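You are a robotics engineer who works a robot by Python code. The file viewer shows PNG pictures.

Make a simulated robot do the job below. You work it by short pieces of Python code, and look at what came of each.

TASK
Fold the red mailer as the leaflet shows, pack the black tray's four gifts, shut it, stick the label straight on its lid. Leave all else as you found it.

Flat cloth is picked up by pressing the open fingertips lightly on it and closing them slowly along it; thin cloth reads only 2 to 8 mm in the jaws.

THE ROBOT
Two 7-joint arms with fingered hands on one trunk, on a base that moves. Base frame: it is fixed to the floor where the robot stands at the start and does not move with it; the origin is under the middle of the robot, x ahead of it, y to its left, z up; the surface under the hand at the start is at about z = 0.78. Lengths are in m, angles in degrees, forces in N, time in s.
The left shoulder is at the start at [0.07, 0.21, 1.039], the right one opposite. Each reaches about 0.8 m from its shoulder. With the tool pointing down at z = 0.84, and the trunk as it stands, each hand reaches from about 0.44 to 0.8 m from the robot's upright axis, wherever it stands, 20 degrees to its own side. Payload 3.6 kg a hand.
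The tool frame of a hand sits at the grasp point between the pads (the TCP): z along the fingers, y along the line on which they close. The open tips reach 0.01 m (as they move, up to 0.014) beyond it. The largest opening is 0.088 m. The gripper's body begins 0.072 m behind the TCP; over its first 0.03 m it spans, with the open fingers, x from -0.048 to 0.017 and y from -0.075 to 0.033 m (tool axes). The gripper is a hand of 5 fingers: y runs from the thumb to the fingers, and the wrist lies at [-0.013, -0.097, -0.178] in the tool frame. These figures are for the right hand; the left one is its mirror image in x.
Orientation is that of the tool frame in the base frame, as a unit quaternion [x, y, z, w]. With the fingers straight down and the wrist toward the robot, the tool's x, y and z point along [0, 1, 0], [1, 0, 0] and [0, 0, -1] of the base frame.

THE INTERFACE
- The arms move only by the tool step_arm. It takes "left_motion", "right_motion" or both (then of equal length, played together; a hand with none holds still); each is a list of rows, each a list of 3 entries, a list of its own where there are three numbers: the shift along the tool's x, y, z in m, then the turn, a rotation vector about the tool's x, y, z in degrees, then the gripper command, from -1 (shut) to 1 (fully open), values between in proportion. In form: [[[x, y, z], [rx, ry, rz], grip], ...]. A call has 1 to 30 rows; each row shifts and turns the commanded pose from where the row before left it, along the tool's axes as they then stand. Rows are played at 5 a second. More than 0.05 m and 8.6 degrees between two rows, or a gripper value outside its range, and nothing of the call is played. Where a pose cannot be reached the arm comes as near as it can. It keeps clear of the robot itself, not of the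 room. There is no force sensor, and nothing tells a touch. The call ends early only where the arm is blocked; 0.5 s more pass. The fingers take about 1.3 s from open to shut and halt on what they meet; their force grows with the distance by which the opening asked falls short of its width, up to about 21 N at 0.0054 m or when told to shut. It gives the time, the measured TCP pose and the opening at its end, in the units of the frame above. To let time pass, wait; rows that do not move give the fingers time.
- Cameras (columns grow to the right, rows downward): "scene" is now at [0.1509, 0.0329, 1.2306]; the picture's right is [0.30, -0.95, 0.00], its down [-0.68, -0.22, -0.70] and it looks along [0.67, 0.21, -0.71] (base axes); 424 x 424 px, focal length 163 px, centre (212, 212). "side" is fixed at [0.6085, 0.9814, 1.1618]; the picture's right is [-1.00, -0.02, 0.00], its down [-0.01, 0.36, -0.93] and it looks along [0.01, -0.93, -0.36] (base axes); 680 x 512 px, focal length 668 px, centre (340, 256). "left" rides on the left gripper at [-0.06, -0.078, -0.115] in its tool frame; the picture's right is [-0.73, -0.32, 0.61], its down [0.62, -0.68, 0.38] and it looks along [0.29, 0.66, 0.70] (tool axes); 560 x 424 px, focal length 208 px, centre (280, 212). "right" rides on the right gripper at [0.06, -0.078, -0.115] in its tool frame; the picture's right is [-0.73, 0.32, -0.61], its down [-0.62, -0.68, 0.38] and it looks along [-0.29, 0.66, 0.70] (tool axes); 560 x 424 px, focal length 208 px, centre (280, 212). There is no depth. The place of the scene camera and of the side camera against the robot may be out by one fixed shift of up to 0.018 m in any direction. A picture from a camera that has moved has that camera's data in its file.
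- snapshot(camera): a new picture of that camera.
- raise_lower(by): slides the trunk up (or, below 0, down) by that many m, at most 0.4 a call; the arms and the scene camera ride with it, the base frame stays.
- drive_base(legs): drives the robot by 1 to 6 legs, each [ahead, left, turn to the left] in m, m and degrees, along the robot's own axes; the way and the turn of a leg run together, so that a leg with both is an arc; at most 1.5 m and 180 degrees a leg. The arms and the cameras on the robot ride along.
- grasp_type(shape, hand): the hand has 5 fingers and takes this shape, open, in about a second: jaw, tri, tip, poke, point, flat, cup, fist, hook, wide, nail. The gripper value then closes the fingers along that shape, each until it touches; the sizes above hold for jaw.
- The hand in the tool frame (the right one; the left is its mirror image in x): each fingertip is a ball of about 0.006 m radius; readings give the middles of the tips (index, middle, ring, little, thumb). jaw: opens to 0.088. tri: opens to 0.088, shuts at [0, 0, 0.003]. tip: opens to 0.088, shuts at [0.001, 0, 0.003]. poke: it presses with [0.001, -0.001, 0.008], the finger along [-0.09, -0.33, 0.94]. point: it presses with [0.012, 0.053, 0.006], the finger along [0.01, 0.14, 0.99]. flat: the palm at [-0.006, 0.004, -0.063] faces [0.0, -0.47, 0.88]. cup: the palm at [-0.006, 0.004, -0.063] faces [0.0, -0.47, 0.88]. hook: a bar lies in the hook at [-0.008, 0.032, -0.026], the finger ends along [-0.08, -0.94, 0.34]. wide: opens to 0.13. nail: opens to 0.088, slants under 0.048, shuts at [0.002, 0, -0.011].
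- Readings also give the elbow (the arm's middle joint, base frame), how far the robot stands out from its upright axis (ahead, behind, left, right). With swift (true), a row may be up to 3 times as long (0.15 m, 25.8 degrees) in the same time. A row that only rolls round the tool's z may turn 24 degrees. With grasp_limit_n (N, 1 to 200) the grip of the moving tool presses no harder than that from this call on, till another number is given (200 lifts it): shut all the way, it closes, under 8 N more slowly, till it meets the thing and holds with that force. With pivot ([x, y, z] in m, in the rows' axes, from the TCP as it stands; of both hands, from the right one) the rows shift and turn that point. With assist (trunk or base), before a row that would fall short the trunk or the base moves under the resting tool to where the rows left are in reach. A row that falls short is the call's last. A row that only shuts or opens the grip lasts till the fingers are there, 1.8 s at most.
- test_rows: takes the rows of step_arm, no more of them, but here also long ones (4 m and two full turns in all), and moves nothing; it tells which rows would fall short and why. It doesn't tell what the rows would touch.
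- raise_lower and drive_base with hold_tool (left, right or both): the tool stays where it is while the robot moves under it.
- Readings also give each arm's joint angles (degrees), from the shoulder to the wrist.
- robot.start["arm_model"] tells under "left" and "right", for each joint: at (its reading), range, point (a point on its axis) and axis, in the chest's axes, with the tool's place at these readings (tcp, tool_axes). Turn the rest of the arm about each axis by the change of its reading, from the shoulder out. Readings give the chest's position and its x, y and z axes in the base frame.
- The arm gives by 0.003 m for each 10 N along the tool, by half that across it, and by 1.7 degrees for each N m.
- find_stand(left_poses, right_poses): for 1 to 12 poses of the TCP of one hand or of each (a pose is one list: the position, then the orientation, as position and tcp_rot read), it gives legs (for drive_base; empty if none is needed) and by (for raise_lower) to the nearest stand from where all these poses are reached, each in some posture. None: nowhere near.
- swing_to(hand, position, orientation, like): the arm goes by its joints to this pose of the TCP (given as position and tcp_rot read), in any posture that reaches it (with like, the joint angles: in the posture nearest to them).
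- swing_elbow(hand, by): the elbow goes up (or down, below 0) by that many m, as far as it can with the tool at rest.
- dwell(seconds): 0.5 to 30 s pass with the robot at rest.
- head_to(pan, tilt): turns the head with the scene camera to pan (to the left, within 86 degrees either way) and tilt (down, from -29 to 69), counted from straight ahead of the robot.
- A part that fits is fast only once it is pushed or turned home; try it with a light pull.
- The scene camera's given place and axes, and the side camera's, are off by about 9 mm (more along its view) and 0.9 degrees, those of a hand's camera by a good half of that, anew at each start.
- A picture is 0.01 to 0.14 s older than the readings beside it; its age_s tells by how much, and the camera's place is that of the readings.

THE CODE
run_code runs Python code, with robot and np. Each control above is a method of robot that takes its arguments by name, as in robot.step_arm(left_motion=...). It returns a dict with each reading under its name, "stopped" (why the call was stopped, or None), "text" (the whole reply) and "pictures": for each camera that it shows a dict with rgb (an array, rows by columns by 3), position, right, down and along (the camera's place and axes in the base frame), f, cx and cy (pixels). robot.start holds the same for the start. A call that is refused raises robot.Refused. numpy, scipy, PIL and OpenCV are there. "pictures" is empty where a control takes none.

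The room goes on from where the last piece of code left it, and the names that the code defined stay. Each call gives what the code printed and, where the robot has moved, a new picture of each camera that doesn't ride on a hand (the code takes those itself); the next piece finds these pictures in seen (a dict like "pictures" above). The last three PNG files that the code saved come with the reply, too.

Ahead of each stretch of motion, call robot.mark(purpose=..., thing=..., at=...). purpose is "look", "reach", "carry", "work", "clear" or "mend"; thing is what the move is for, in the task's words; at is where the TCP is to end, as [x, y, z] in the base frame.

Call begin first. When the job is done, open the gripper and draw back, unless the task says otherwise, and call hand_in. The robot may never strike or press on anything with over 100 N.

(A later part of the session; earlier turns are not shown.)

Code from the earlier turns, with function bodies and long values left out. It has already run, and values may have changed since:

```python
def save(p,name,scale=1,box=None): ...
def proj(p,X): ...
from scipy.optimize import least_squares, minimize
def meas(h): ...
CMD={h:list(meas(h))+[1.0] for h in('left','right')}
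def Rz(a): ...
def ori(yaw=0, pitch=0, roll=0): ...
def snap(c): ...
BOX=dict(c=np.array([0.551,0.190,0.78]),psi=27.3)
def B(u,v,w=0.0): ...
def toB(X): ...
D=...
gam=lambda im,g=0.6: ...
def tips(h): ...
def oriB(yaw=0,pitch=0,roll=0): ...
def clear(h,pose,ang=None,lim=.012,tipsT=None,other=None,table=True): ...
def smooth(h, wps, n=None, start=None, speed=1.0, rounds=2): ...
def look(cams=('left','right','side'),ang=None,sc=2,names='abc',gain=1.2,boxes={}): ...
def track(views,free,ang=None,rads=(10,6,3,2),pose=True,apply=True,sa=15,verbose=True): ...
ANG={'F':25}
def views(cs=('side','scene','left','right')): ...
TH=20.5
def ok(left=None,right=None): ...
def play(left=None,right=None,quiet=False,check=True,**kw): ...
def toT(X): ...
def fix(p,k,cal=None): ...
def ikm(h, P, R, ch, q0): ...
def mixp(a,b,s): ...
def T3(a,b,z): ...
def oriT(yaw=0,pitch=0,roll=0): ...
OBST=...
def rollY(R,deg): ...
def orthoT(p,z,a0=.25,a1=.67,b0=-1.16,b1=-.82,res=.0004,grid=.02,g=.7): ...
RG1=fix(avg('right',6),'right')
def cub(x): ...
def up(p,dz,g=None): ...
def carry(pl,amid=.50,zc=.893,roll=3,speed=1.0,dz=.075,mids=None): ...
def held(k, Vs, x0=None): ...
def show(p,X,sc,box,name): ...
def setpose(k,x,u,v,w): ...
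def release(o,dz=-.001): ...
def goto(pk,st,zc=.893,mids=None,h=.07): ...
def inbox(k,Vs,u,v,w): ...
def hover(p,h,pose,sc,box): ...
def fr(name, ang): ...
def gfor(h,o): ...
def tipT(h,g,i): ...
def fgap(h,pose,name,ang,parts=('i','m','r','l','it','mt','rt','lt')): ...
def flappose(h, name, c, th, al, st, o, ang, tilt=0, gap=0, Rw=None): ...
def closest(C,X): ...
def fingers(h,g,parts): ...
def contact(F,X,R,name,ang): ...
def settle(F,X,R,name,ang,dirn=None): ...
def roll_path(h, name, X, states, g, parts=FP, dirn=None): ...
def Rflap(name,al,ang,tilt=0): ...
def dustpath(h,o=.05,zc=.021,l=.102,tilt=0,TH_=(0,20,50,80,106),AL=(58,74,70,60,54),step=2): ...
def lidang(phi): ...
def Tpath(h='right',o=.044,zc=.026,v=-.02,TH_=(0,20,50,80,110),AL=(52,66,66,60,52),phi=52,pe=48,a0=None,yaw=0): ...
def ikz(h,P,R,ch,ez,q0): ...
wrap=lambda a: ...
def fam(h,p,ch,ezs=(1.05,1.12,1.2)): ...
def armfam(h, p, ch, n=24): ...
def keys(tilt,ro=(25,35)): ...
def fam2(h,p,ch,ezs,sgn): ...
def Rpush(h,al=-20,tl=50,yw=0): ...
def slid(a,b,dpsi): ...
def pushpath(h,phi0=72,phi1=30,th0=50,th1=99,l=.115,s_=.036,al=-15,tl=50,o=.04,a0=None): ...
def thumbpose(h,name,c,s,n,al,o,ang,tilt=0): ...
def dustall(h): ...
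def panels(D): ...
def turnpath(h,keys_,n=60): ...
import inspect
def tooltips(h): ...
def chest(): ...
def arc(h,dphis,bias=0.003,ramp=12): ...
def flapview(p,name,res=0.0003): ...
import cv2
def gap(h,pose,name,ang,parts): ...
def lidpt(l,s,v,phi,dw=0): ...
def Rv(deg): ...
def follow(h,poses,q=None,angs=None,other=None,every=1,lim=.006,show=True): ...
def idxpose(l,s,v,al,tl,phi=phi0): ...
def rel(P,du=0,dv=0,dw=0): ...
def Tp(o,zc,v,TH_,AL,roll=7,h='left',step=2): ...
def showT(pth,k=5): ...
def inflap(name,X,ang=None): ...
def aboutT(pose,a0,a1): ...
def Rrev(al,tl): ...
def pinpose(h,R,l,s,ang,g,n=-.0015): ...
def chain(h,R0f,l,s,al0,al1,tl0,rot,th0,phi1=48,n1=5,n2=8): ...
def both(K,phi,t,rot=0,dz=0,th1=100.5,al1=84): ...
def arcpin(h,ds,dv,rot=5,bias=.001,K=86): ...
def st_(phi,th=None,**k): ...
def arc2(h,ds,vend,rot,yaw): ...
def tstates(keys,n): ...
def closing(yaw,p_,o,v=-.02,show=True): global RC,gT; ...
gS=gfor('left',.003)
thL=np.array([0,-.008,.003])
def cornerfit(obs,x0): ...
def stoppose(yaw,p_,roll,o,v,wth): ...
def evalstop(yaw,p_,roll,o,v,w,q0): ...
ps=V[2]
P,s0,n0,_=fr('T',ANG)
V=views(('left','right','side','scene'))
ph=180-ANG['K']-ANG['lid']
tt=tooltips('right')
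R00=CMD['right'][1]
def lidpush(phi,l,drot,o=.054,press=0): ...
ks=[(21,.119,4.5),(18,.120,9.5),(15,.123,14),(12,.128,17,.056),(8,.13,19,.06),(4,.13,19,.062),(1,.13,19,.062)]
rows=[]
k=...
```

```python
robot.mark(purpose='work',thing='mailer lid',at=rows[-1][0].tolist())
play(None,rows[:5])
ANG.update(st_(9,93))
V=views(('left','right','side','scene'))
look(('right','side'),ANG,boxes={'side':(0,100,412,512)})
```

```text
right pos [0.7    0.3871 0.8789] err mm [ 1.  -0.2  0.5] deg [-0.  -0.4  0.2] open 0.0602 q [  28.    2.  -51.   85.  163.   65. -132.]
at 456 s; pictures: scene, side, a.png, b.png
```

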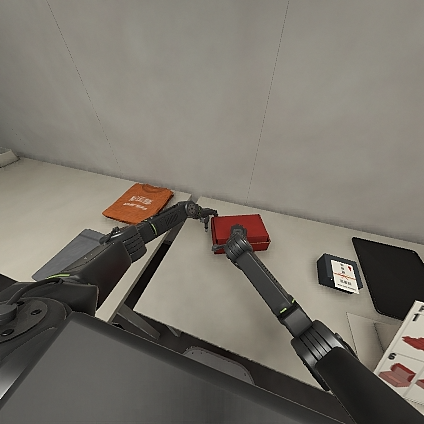

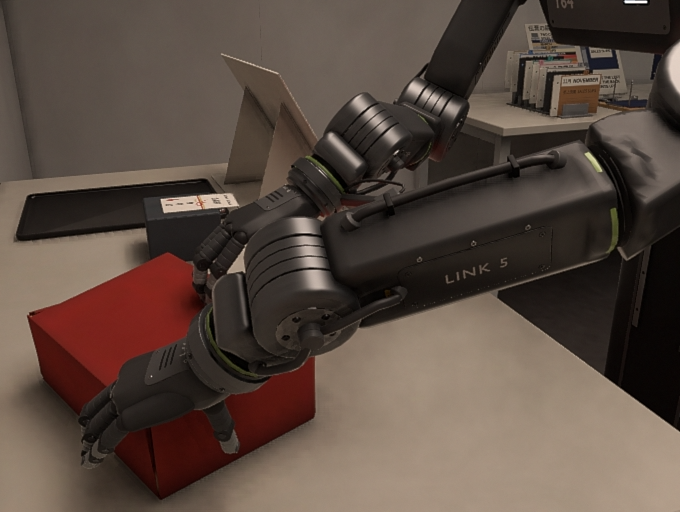

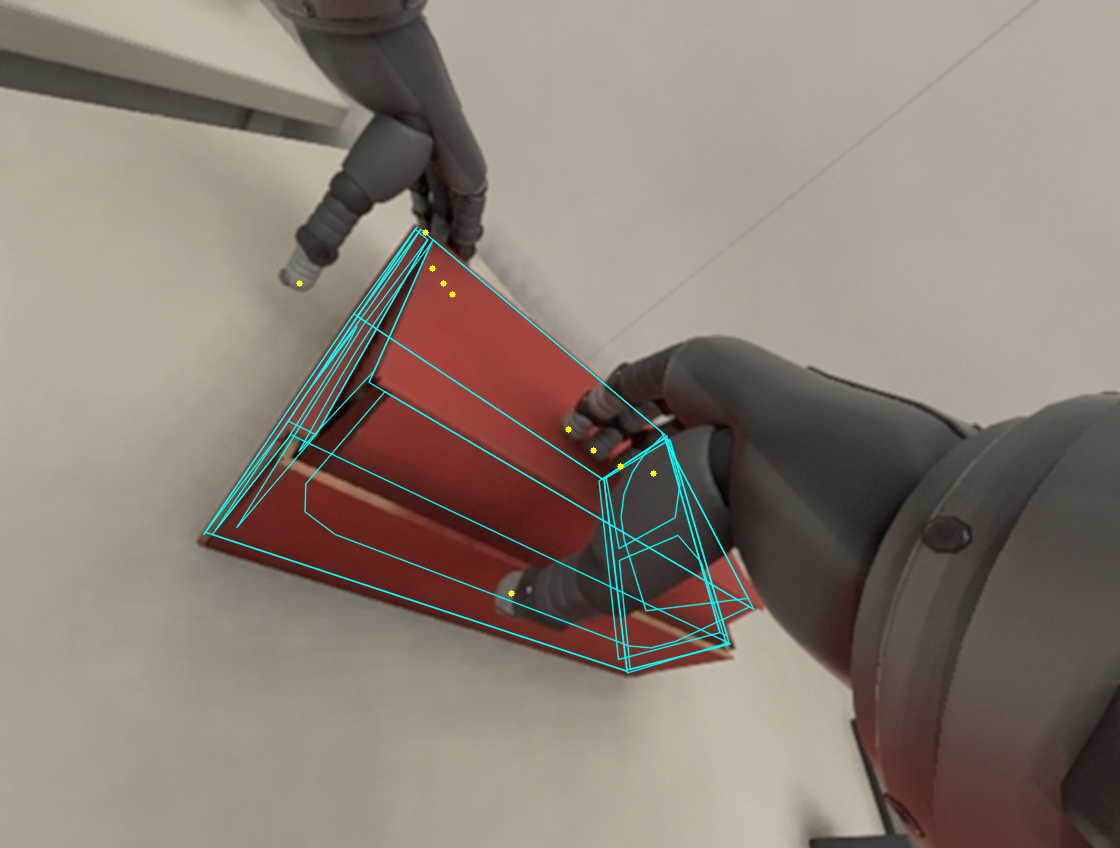

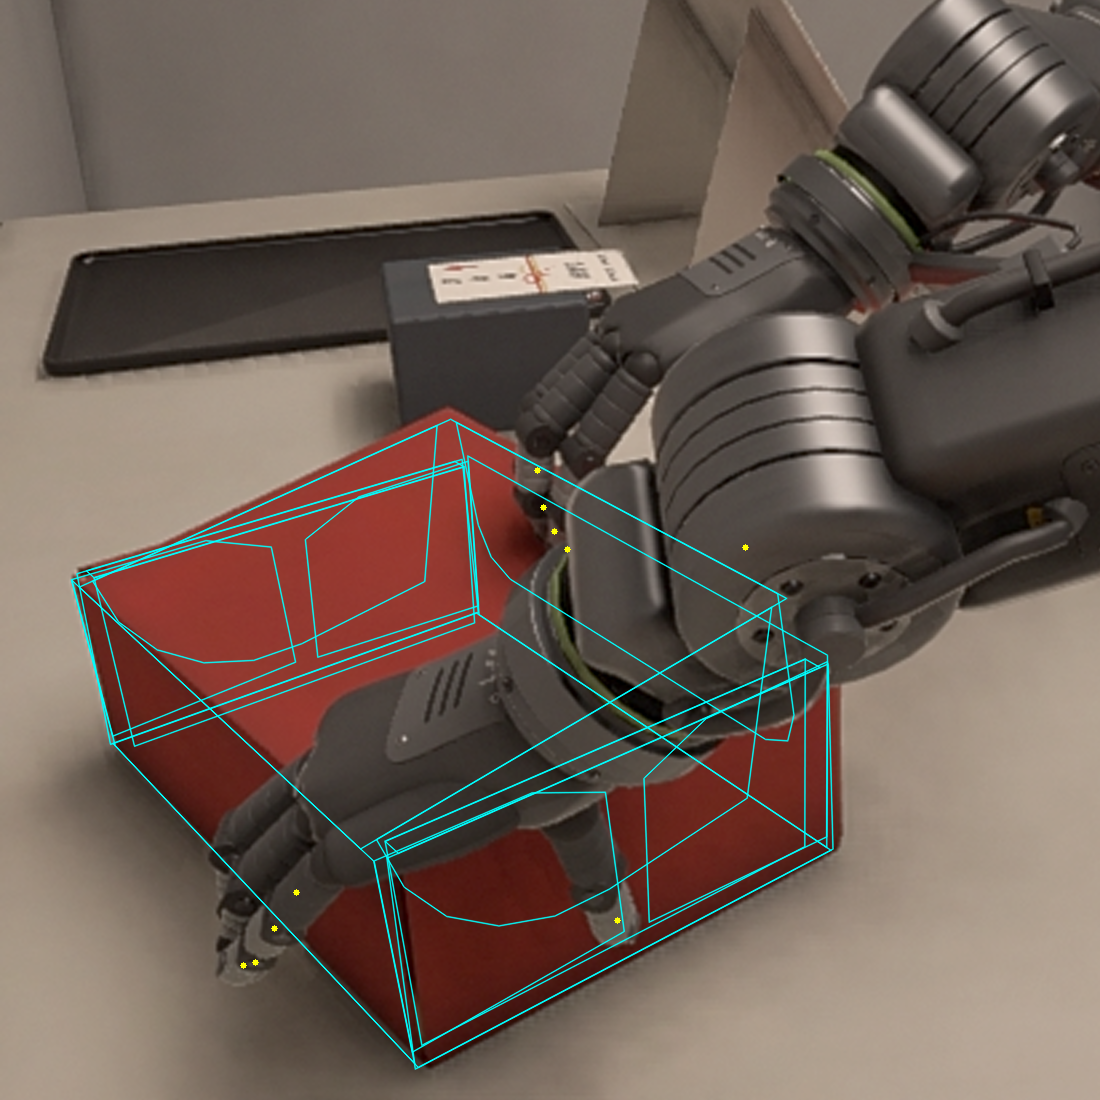

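```python
rows=[lidpush(*k)[0] for k in((5,.13,17,.064),(2,.13,15,.066),(0,.13,14,.066),(-1,.13,14,.066))]
print([toB(p[0]).round(4) for p in rows])
play(None,rows)
print(np.array([toB(t) for t in tips('right')]).round(4))
ANG.update(st_(0,90))
V=views(('left','right','side','scene'))
look(('right','left','side'),ANG,boxes={'side':(0,100,412,512)})
```

```text
[array([-0.0781,  0.0394,  0.0865]), array([-0.0796,  0.0396,  0.0783]), array([-0.0798,  0.0396,  0.0732]), array([-0.08  ,  0.0396,  0.0709])]
right pos [0.6951 0.3833 0.857 ] err mm [ 0.  -1.3  2.6] deg [ 0.2 -0.1  0.1] open 0.0661 q [  24.    3.  -53.   83.  156.   58. -126.]
[[-0.0424  0.0345  0.0842]
 [-0.0454  0.0213  0.0836]
 [-0.0502  0.0081  0.0877]
 [-0.0571 -0.0034  0.0996]
 [-0.1163  0.0473  0.0581]]
at 457 s; pictures: scene, side, a.png, b.png, c.png
```

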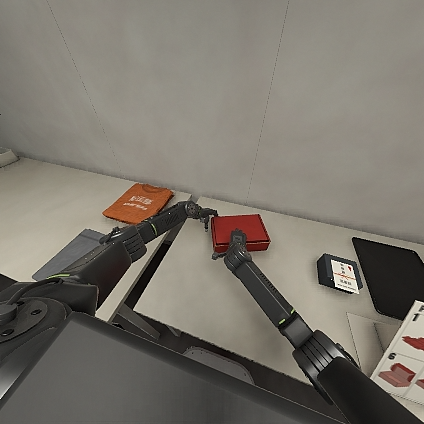

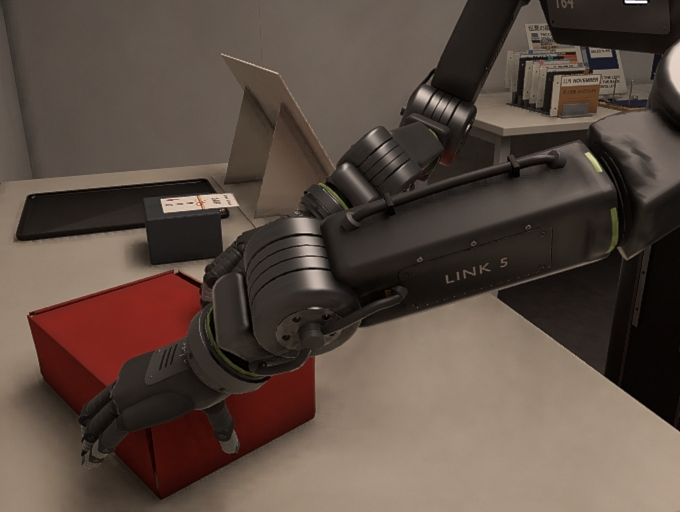

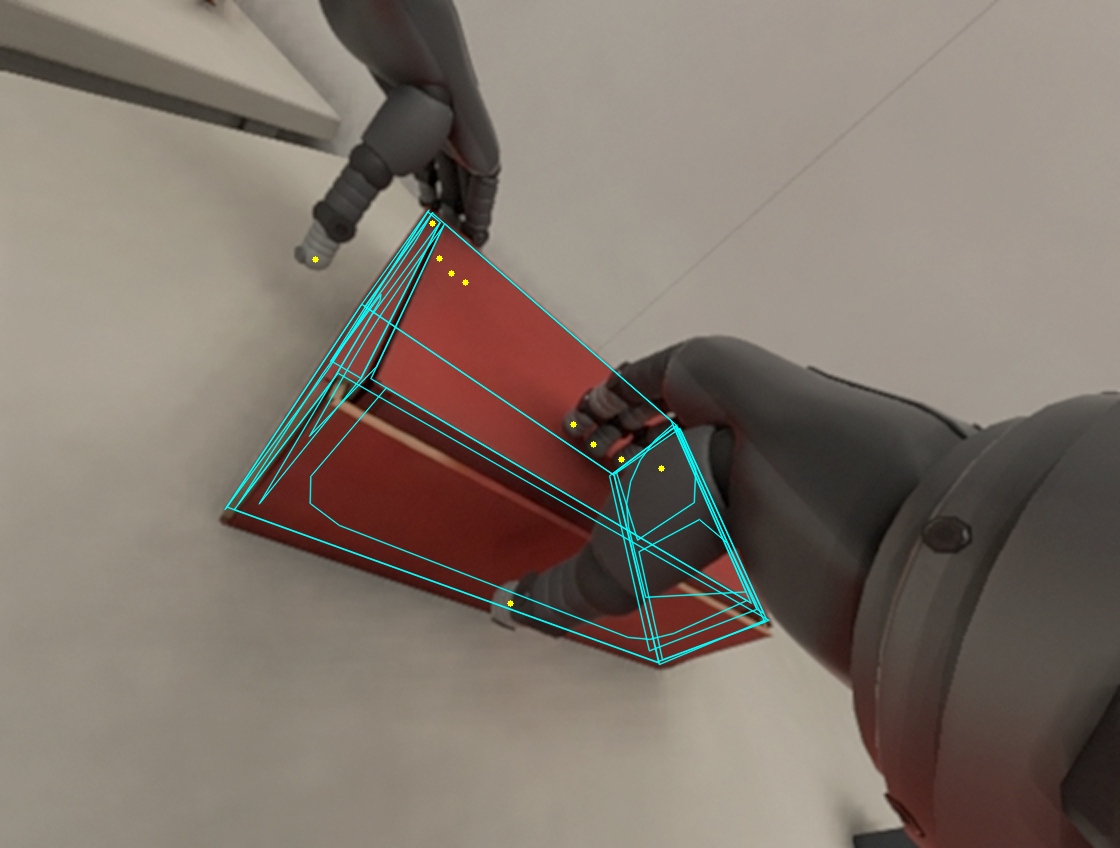

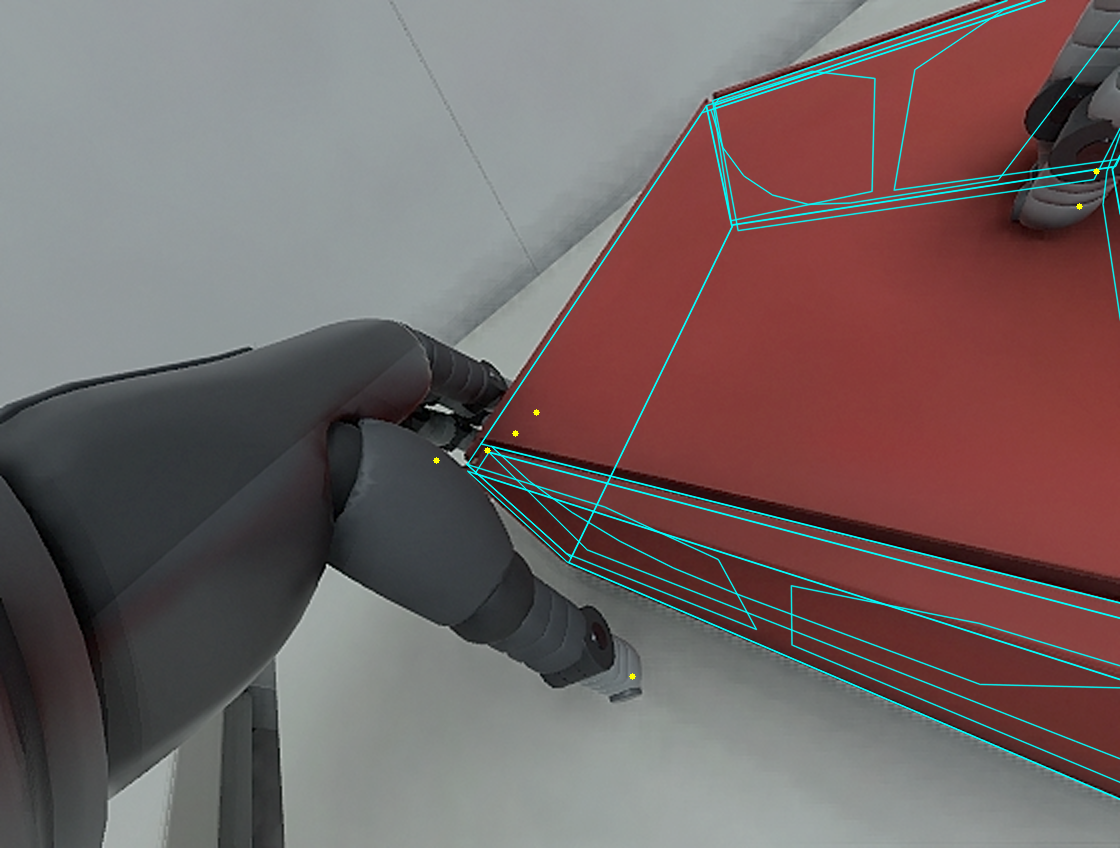

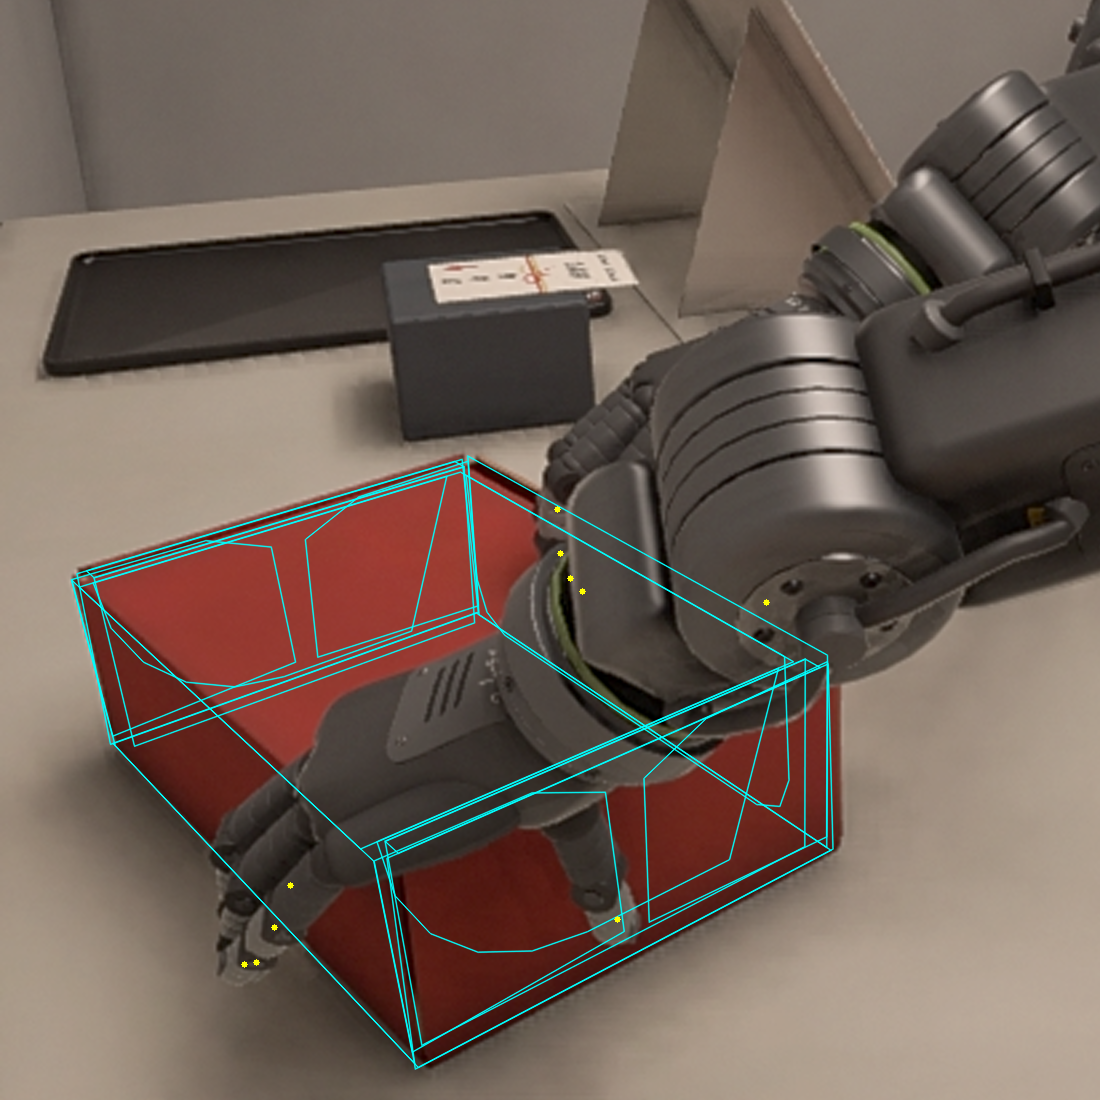

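```python
c=tuple(CMD['right']);play(None,[up(c,-.0035),up(c,-.0035)])
print(np.array([toB(t) for t in tips('right')]).round(4)[:3])
look(('right','side'),None,boxes={'side':(0,200,340,512)})
```

```text
right pos [0.695  0.3846 0.8538] err mm [-0.1  0.   2.9] deg [ 0.3 -0.   0.1] open 0.0658 q [  24.    3.  -53.   83.  156.   57. -126.]
[[-0.0416  0.0355  0.081 ]
 [-0.045   0.0226  0.0811]
 [-0.0493  0.0091  0.0845]]
at 458 s; pictures: scene, side, a.png, b.png
```

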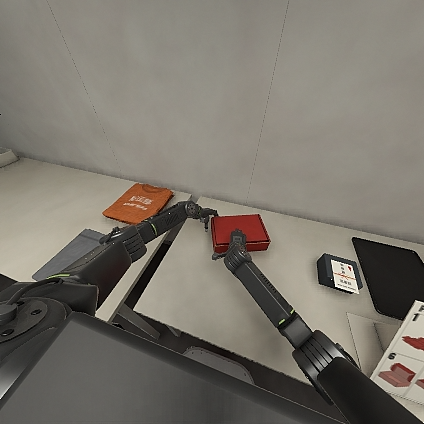

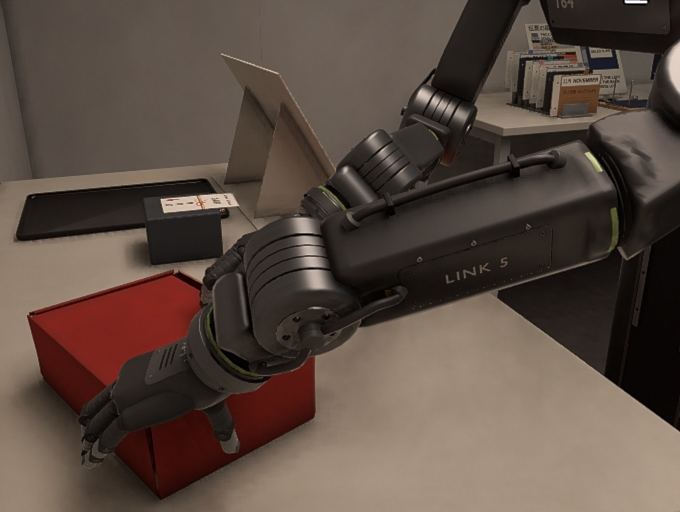

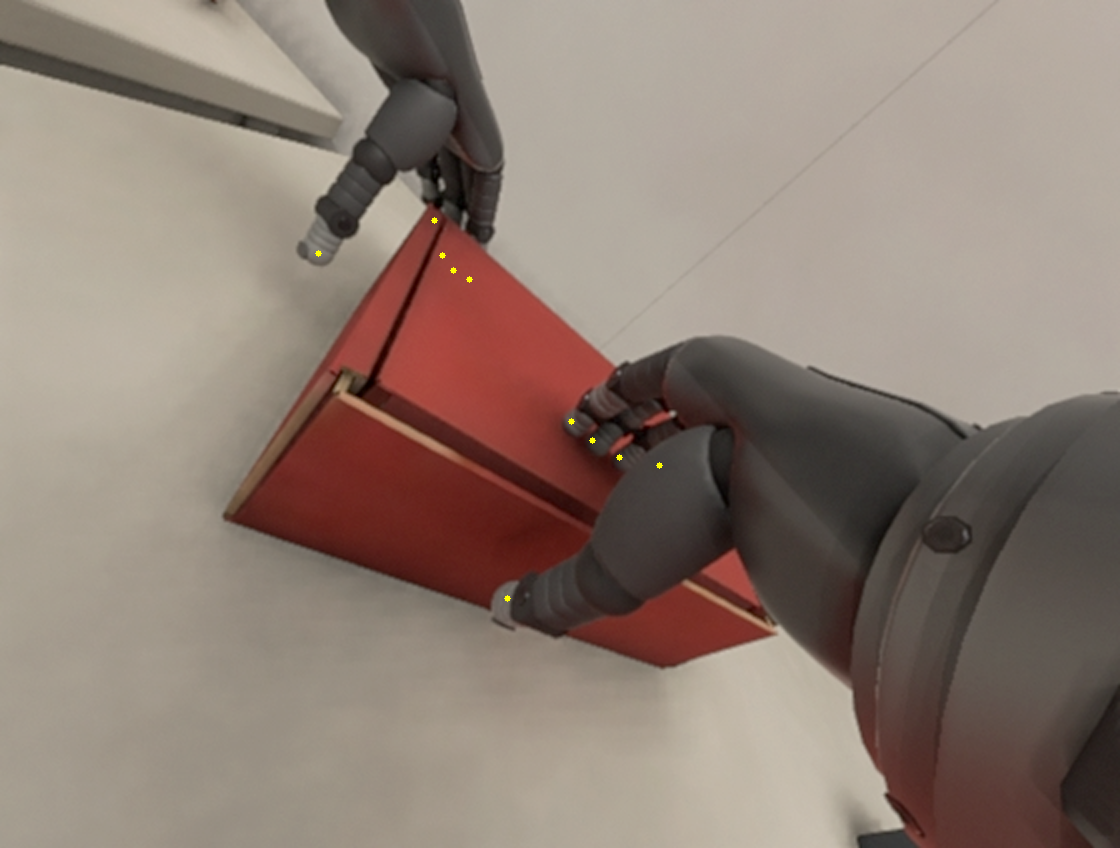

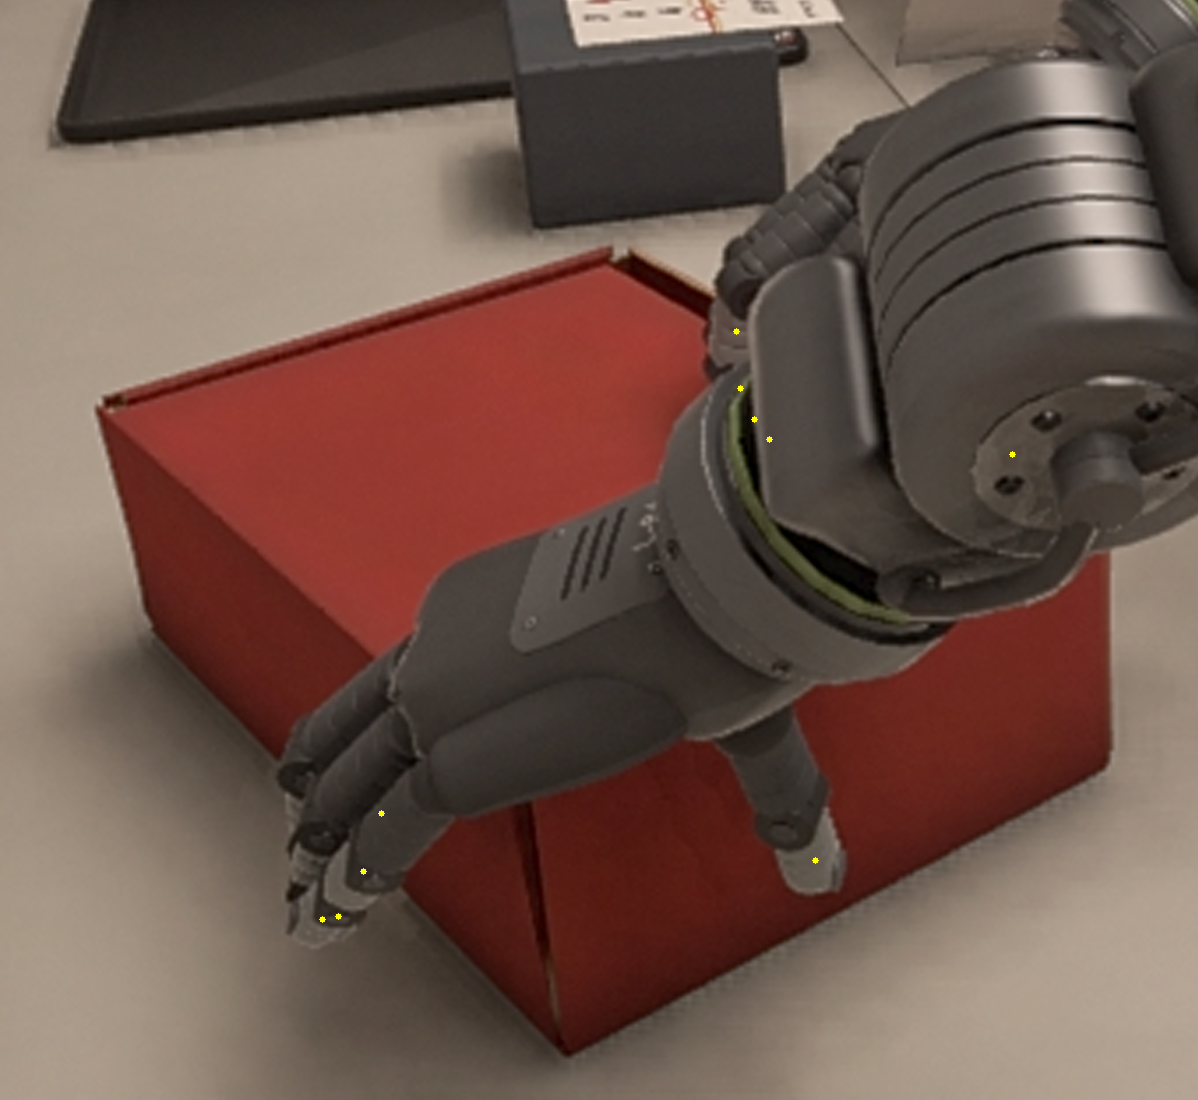

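```python
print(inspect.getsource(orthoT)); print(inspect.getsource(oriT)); print(OBST.keys()); print(type(RG1), RG1.keys() if isinstance(RG1,dict) else '')
def crop(p,X,r,s):
    u,v=proj(p,X);b=[int(max(0,u-r)),int(max(0,v-r)),int(u+r),int(v+r)];im=gam(p['rgb'],.85)[b[1]:b[3],b[0]:b[2]];return cv2.resize(im,None,fx=s,fy=s,interpolation=cv2.INTER_CUBIC)
XL=T3(.345,-.725,.855)
save(crop(RG1,XL,90,5.5),'a.png');save(crop(fix(snap('side'),'side'),XL,55,9),'b.png');save(orthoT(RG1,.855,.26,.46,-.82,-.63,.0002,.02),'c.png')
```

```text
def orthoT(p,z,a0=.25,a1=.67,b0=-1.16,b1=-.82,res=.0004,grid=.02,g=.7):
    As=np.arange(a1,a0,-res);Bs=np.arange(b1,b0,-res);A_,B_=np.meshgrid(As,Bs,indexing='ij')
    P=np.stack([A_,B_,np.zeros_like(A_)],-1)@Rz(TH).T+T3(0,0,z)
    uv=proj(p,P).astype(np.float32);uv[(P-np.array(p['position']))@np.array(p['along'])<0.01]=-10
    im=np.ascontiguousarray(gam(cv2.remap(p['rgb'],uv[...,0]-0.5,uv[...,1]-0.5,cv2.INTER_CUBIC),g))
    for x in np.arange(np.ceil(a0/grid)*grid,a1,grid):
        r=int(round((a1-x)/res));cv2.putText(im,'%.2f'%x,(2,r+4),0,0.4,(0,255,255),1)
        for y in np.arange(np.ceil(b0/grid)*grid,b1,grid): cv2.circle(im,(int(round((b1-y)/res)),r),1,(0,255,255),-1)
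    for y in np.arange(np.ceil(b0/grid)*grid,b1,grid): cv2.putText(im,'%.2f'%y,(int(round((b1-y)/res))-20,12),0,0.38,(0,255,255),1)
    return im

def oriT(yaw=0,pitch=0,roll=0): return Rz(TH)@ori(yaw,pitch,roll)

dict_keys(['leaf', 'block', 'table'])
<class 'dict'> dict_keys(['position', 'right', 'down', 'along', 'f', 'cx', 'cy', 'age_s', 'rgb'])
at 458 s; pictures: a.png, b.png, c.png
```

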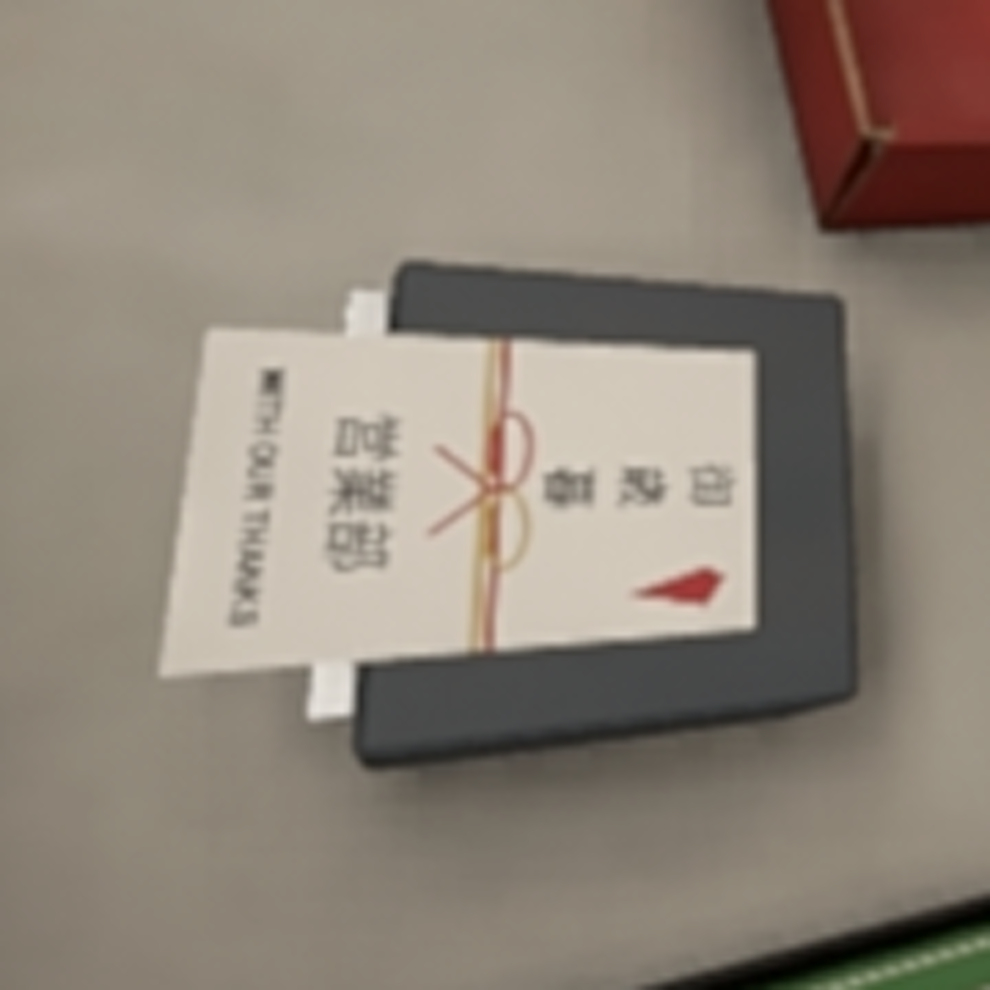

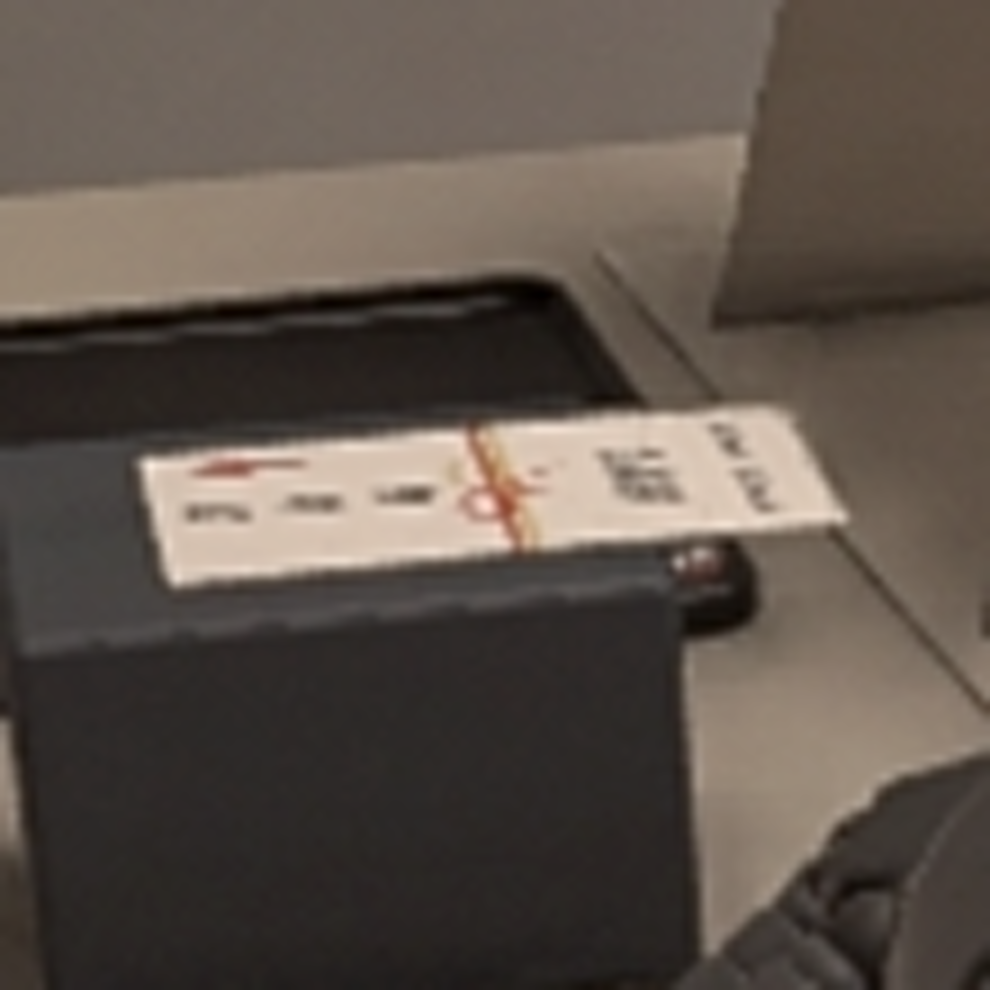

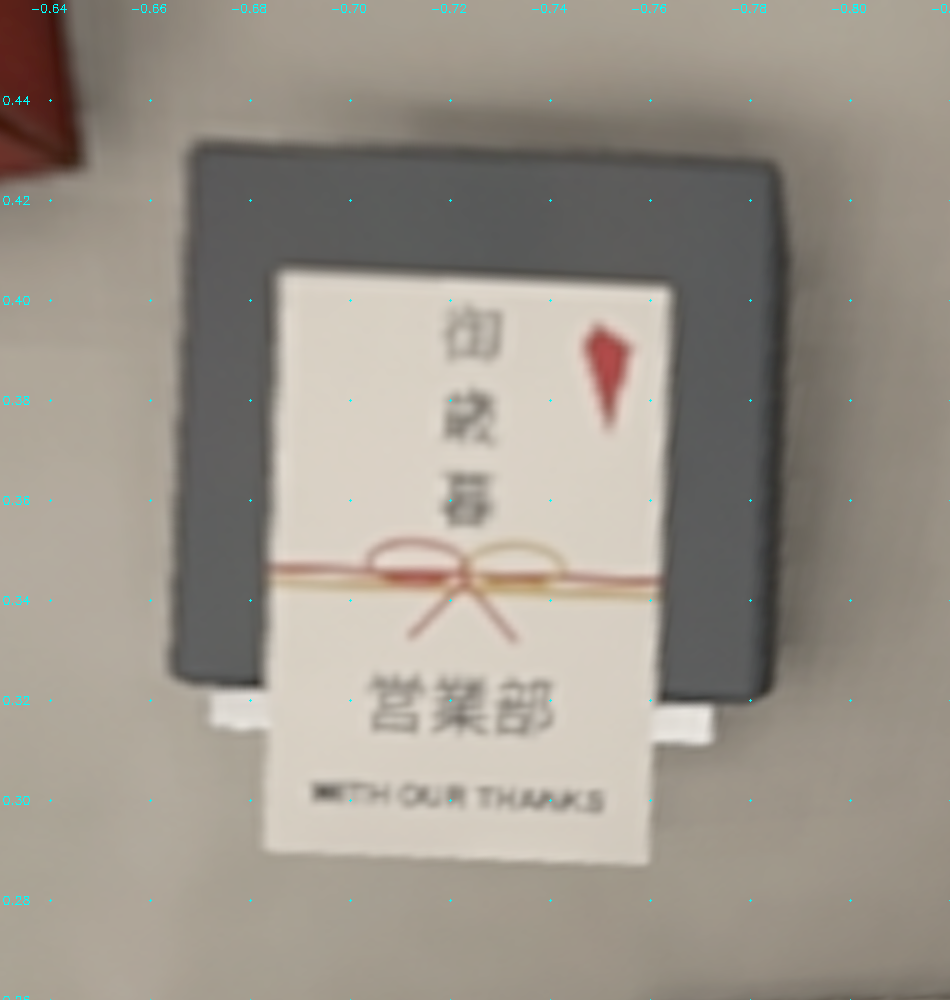

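```python
psd=fix(snap('side'),'side')
def uncrop(p,X,r,s,uv):
    u,v=proj(p,X);return (int(max(0,u-r))+uv[0]/s,int(max(0,v-r))+uv[1]/s)
cs={'FL':((208,328),(848,520)),'FR':((160,678),(790,407)),'BL':((757,350),(178,585)),'BR':((757,628),(138,460))};LC={}
def tri2(obs):
    s=least_squares(lambda X:np.concatenate([proj(p,X)-np.array(uv) for p,uv in obs]),XL);return s.x,s.fun
for k,(a,b) in cs.items():
    X,r=tri2([(RG1,uncrop(RG1,XL,90,5.5,a)),(psd,uncrop(psd,XL,55,9,b))]);LC[k]=X;print(k,toT(X).round(4),X[2].round(4),r.round(1))
```

```text
FL [ 0.29  -0.683] 0.857 [ 0.2  0.1  0.3 -0.1]
FR [ 0.287 -0.76 ] 0.8561 [-0.4 -0.1 -0.7  0.2]
BL [ 0.405 -0.686] 0.8575 [-0.7 -0.1 -0.7 -0.1]
BR [ 0.403 -0.764] 0.8573 [0.1 0.  0.1 0. ]
at 458 s; pictures: none, as the robot has not moved
```

```python
LCc=np.mean(list(LC.values()),0);ax=(LC['BL']+LC['BR']-LC['FL']-LC['FR'])/2;LLEN=np.linalg.norm(ax);ax[2]=0;ax/=np.linalg.norm(ax);lat=np.cross([0,0,1],ax);LYAW=np.degrees(np.arctan2(ax[1],ax[0]));print(LLEN,LYAW-TH,np.linalg.norm(LC['FL']-LC['FR']))
Fm=(LC['FL']+LC['FR'])/2
def labR(yaw,p_,beta): return rollY(Rz(yaw)@ori(0,p_,0),beta)
cr=tuple(CMD['right']);cl=tuple(CMD['left']);aS=st_(-1,90)
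for p_,beta,off_ in((60,20,.012),(60,-20,.012)):
    R=labR(LYAW,p_,beta);print(beta,'wrist',toT(Fm+R@[-.013,-.097,-.178]).round(3),(Fm+R@[-.013,-.097,-.178])[2].round(3))
```

```text
0.1149526233354633 -1.7779266778599556 0.07632410841201993
20 wrist [ 0.097 -0.789] 0.854
-20 wrist [ 0.093 -0.667] 0.858
at 458 s; pictures: none, as the robot has not moved
```

```python
RP=labR(LYAW,60,-22);g30=gfor('right',.032)
PC=Fm+ax*.012+lat*.005;PINL=(PC-RP@[0,0,.003],RP,g30);preL=(PINL[0]-ax*.04+lat*.012+np.array([0,0,.004]),RP,g30)
up1=(rel(cr[0],-.006,-.01,.045),cr[1],1.)
wR=smooth('right',[(T3(.30,-.52,.935),mixp(up1,preL,.5)[1],.4),(preL[0]+lat*.035+np.array([0,0,.02]),RP,g30),preL],start=up1)
q=follow('right',[up1]+wR+[PINL],None,aS,every=2,lim=.012)
RPl=labR(BOX['psi'],60,-22);PLC=(B(-.0575+.012+.003,-.02+.005,.078+.03)-RPl@[0,0,.003],RPl,-1)
w2=smooth('right',[up(PINL,.06),up(PLC,.06),PLC],start=PINL);follow('right',w2+[up(PLC,-.015)],q,aS,every=3,lim=.012);
print({k:[np.c_[np.array([toT(x) for x in X]),X[:,2]].round(3).tolist() for X in v] for k,v in OBST.items() if k=='leaf'})
```

```text
0 [-0.086  0.03   0.112] [  16   -6  -36   91  154   58 -147]  {} []
2 [-0.132 -0.032  0.126] [   6    1  -32  105  148   55 -147]  {} []
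4 [-0.179 -0.093  0.138] [   0   12  -31  115  143   53 -140]  {} []
6 [-0.226 -0.154  0.142] [ -10   18  -23  119  132   44 -129]  {} []
8 [-0.272 -0.214  0.124] [ -19   21  -16  114  105   37 -101]  {} []
10 [-0.316 -0.273  0.097] [-20  29 -17 102  82  48 -70]  {'block': [0.029, 0.125]} []
12 [-0.3   -0.331  0.074] [-12  32 -18  89  80  47 -59]  {'leaf': [0.051, 0.042], 'block': [-0.005, 0.081], 'table': [0.034, 0.031]} []
0 [-0.3   -0.331  0.112] [-15  33 -14  98  87  44 -68]  {'leaf': [0.051, 0.036], 'block': [0.01, 0.089]} []
3 [-0.233 -0.247  0.143] [ -9  25 -20 104  91  39 -83]  {} []
6 [-0.162 -0.159  0.153] [ -1  15 -28  99  91  37 -92]  {} []
9 [-0.09  -0.07   0.161] [  9   5 -35  89  88  35 -94]  {} []
12 [-0.045 -0.014  0.109] [ 22   2 -52  65  84  46 -75]  {} []
13 [-0.045 -0.014  0.094] [ 24   2 -56  60  85  49 -71]  {} ['F~th 5', 'lid~th 4', 'T~th 8']
{'leaf': [[[0.066, -0.756, 0.78], [0.074, -1.165, 0.78], [0.216, -1.164, 1.045], [0.208, -0.756, 1.045]], [[0.19, -0.78, 1.0], [0.19, -1.14, 1.0], [0.256, -1.14, 0.78], [0.256, -0.78, 0.78]], [[0.066, -0.78, 0.78], [0.19, -0.78, 1.0], [0.256, -0.78, 0.78]]]}
at 458 s; pictures: none, as the robot has not moved
```

```python
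print([np.c_[np.array([toT(x) for x in X]),X[:,2]].round(3).tolist() for X in OBST['block']])
PLC2=up(PLC,-.013)
for yaw,p_,roll in((-60,20,0),(-70,20,0),(-70,12,-8),(-80,25,0),(-60,10,-10)):
    R=oriB(yaw,p_,roll);PR=(B(.03,-.02,.085)-R@thL,R,gS);q,e=ikm('left',PR[0],R,chest(),np.array([45,30,-55,60,80,-35,-20.]))
    print(yaw,p_,roll,q.round(0),round(e,1),clear('left',PR,None,other=PLC2,table=False))
```

```text
[[[0.287, -0.79, 0.858], [0.432, -0.79, 0.858], [0.432, -0.66, 0.858], [0.287, -0.66, 0.858]], [[0.287, -0.79, 0.78], [0.432, -0.79, 0.78], [0.432, -0.79, 0.858], [0.287, -0.79, 0.858]], [[0.432, -0.79, 0.78], [0.432, -0.66, 0.78], [0.432, -0.66, 0.858], [0.432, -0.79, 0.858]], [[0.432, -0.66, 0.78], [0.287, -0.66, 0.78], [0.287, -0.66, 0.858], [0.432, -0.66, 0.858]], [[0.287, -0.66, 0.78], [0.287, -0.79, 0.78], [0.287, -0.79, 0.858], [0.287, -0.66, 0.858]]]
-60 20 0 [ 52.  15. -61.  51.  68. -23. -20.] 0.0 ['OTHER cam~i 11']
-70 20 0 [ 55.  12. -61.  41.  97. -29. -54.] 0.0 ['OTHER cam~i 29']
-70 12 -8 [ 65.   0. -67.  12. 114. -42. -64.] 0.5 []
-80 25 0 [ 57.   5. -48.  21. 112. -44. -88.] 0.0 []
-60 10 -10 [ 59.   7. -60.  31.  87. -36. -34.] 0.0 ['OTHER cam~i 39']
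at 458 s; pictures: none, as the robot has not moved
```

```python
RW=oriB(-68,20,0);WT=(B(.012,.115,.15),RW,gS)
wL=smooth('left',[(rel(cl[0],.014,.012,.02),cl[1],cl[2]),(rel(cl[0],.0,.02,.085),mixp(cl,WT,.5)[1],gfor('left',.06)),WT])
up1=(rel(cr[0],-.012,-.012,.05),cr[1],cr[2]);wR=smooth('right',[up(cr,.02),up1],n=len(wL))
follow('left',wL,None,aS,other=wR,every=1,lim=.008)
robot.mark(purpose='clear',thing='shut mailer',at=up1[0].tolist())
play(wL,wR)
V=views(('left','right','side','scene'))
look(('left','right','side'),None,boxes={'side':(0,180,360,512)})
```

```text
0 [0.075 0.133 0.077] [ 51  29 -56  50  84 -37 -20]  {} []
1 [0.068 0.137 0.109] [ 50  35 -55  60  85 -37 -22]  {} []
2 [0.055 0.135 0.132] [ 49  38 -54  69  85 -37 -25]  {} []
3 [0.034 0.125 0.142] [ 47  41 -55  76  85 -35 -28]  {} []
4 [0.012 0.115 0.15 ] [ 45  43 -55  82  84 -33 -30]  {} []
left pos [0.7092 0.5026 0.9321] err mm [-1.3  0.1 -1.4] deg [-0.1 -0.1  0.1] open 0.0429 q [ 45.  44. -56.  83.  84. -32. -29.]
right pos [0.6971 0.3665 0.9023] err mm [ 2.6 -1.1  1.4] deg [ 0.1  0.  -0. ] open 0.0658 q [  25.    6.  -51.   94.  161.   65. -131.]
at 461 s; pictures: scene, side, a.png, b.png, c.png
```

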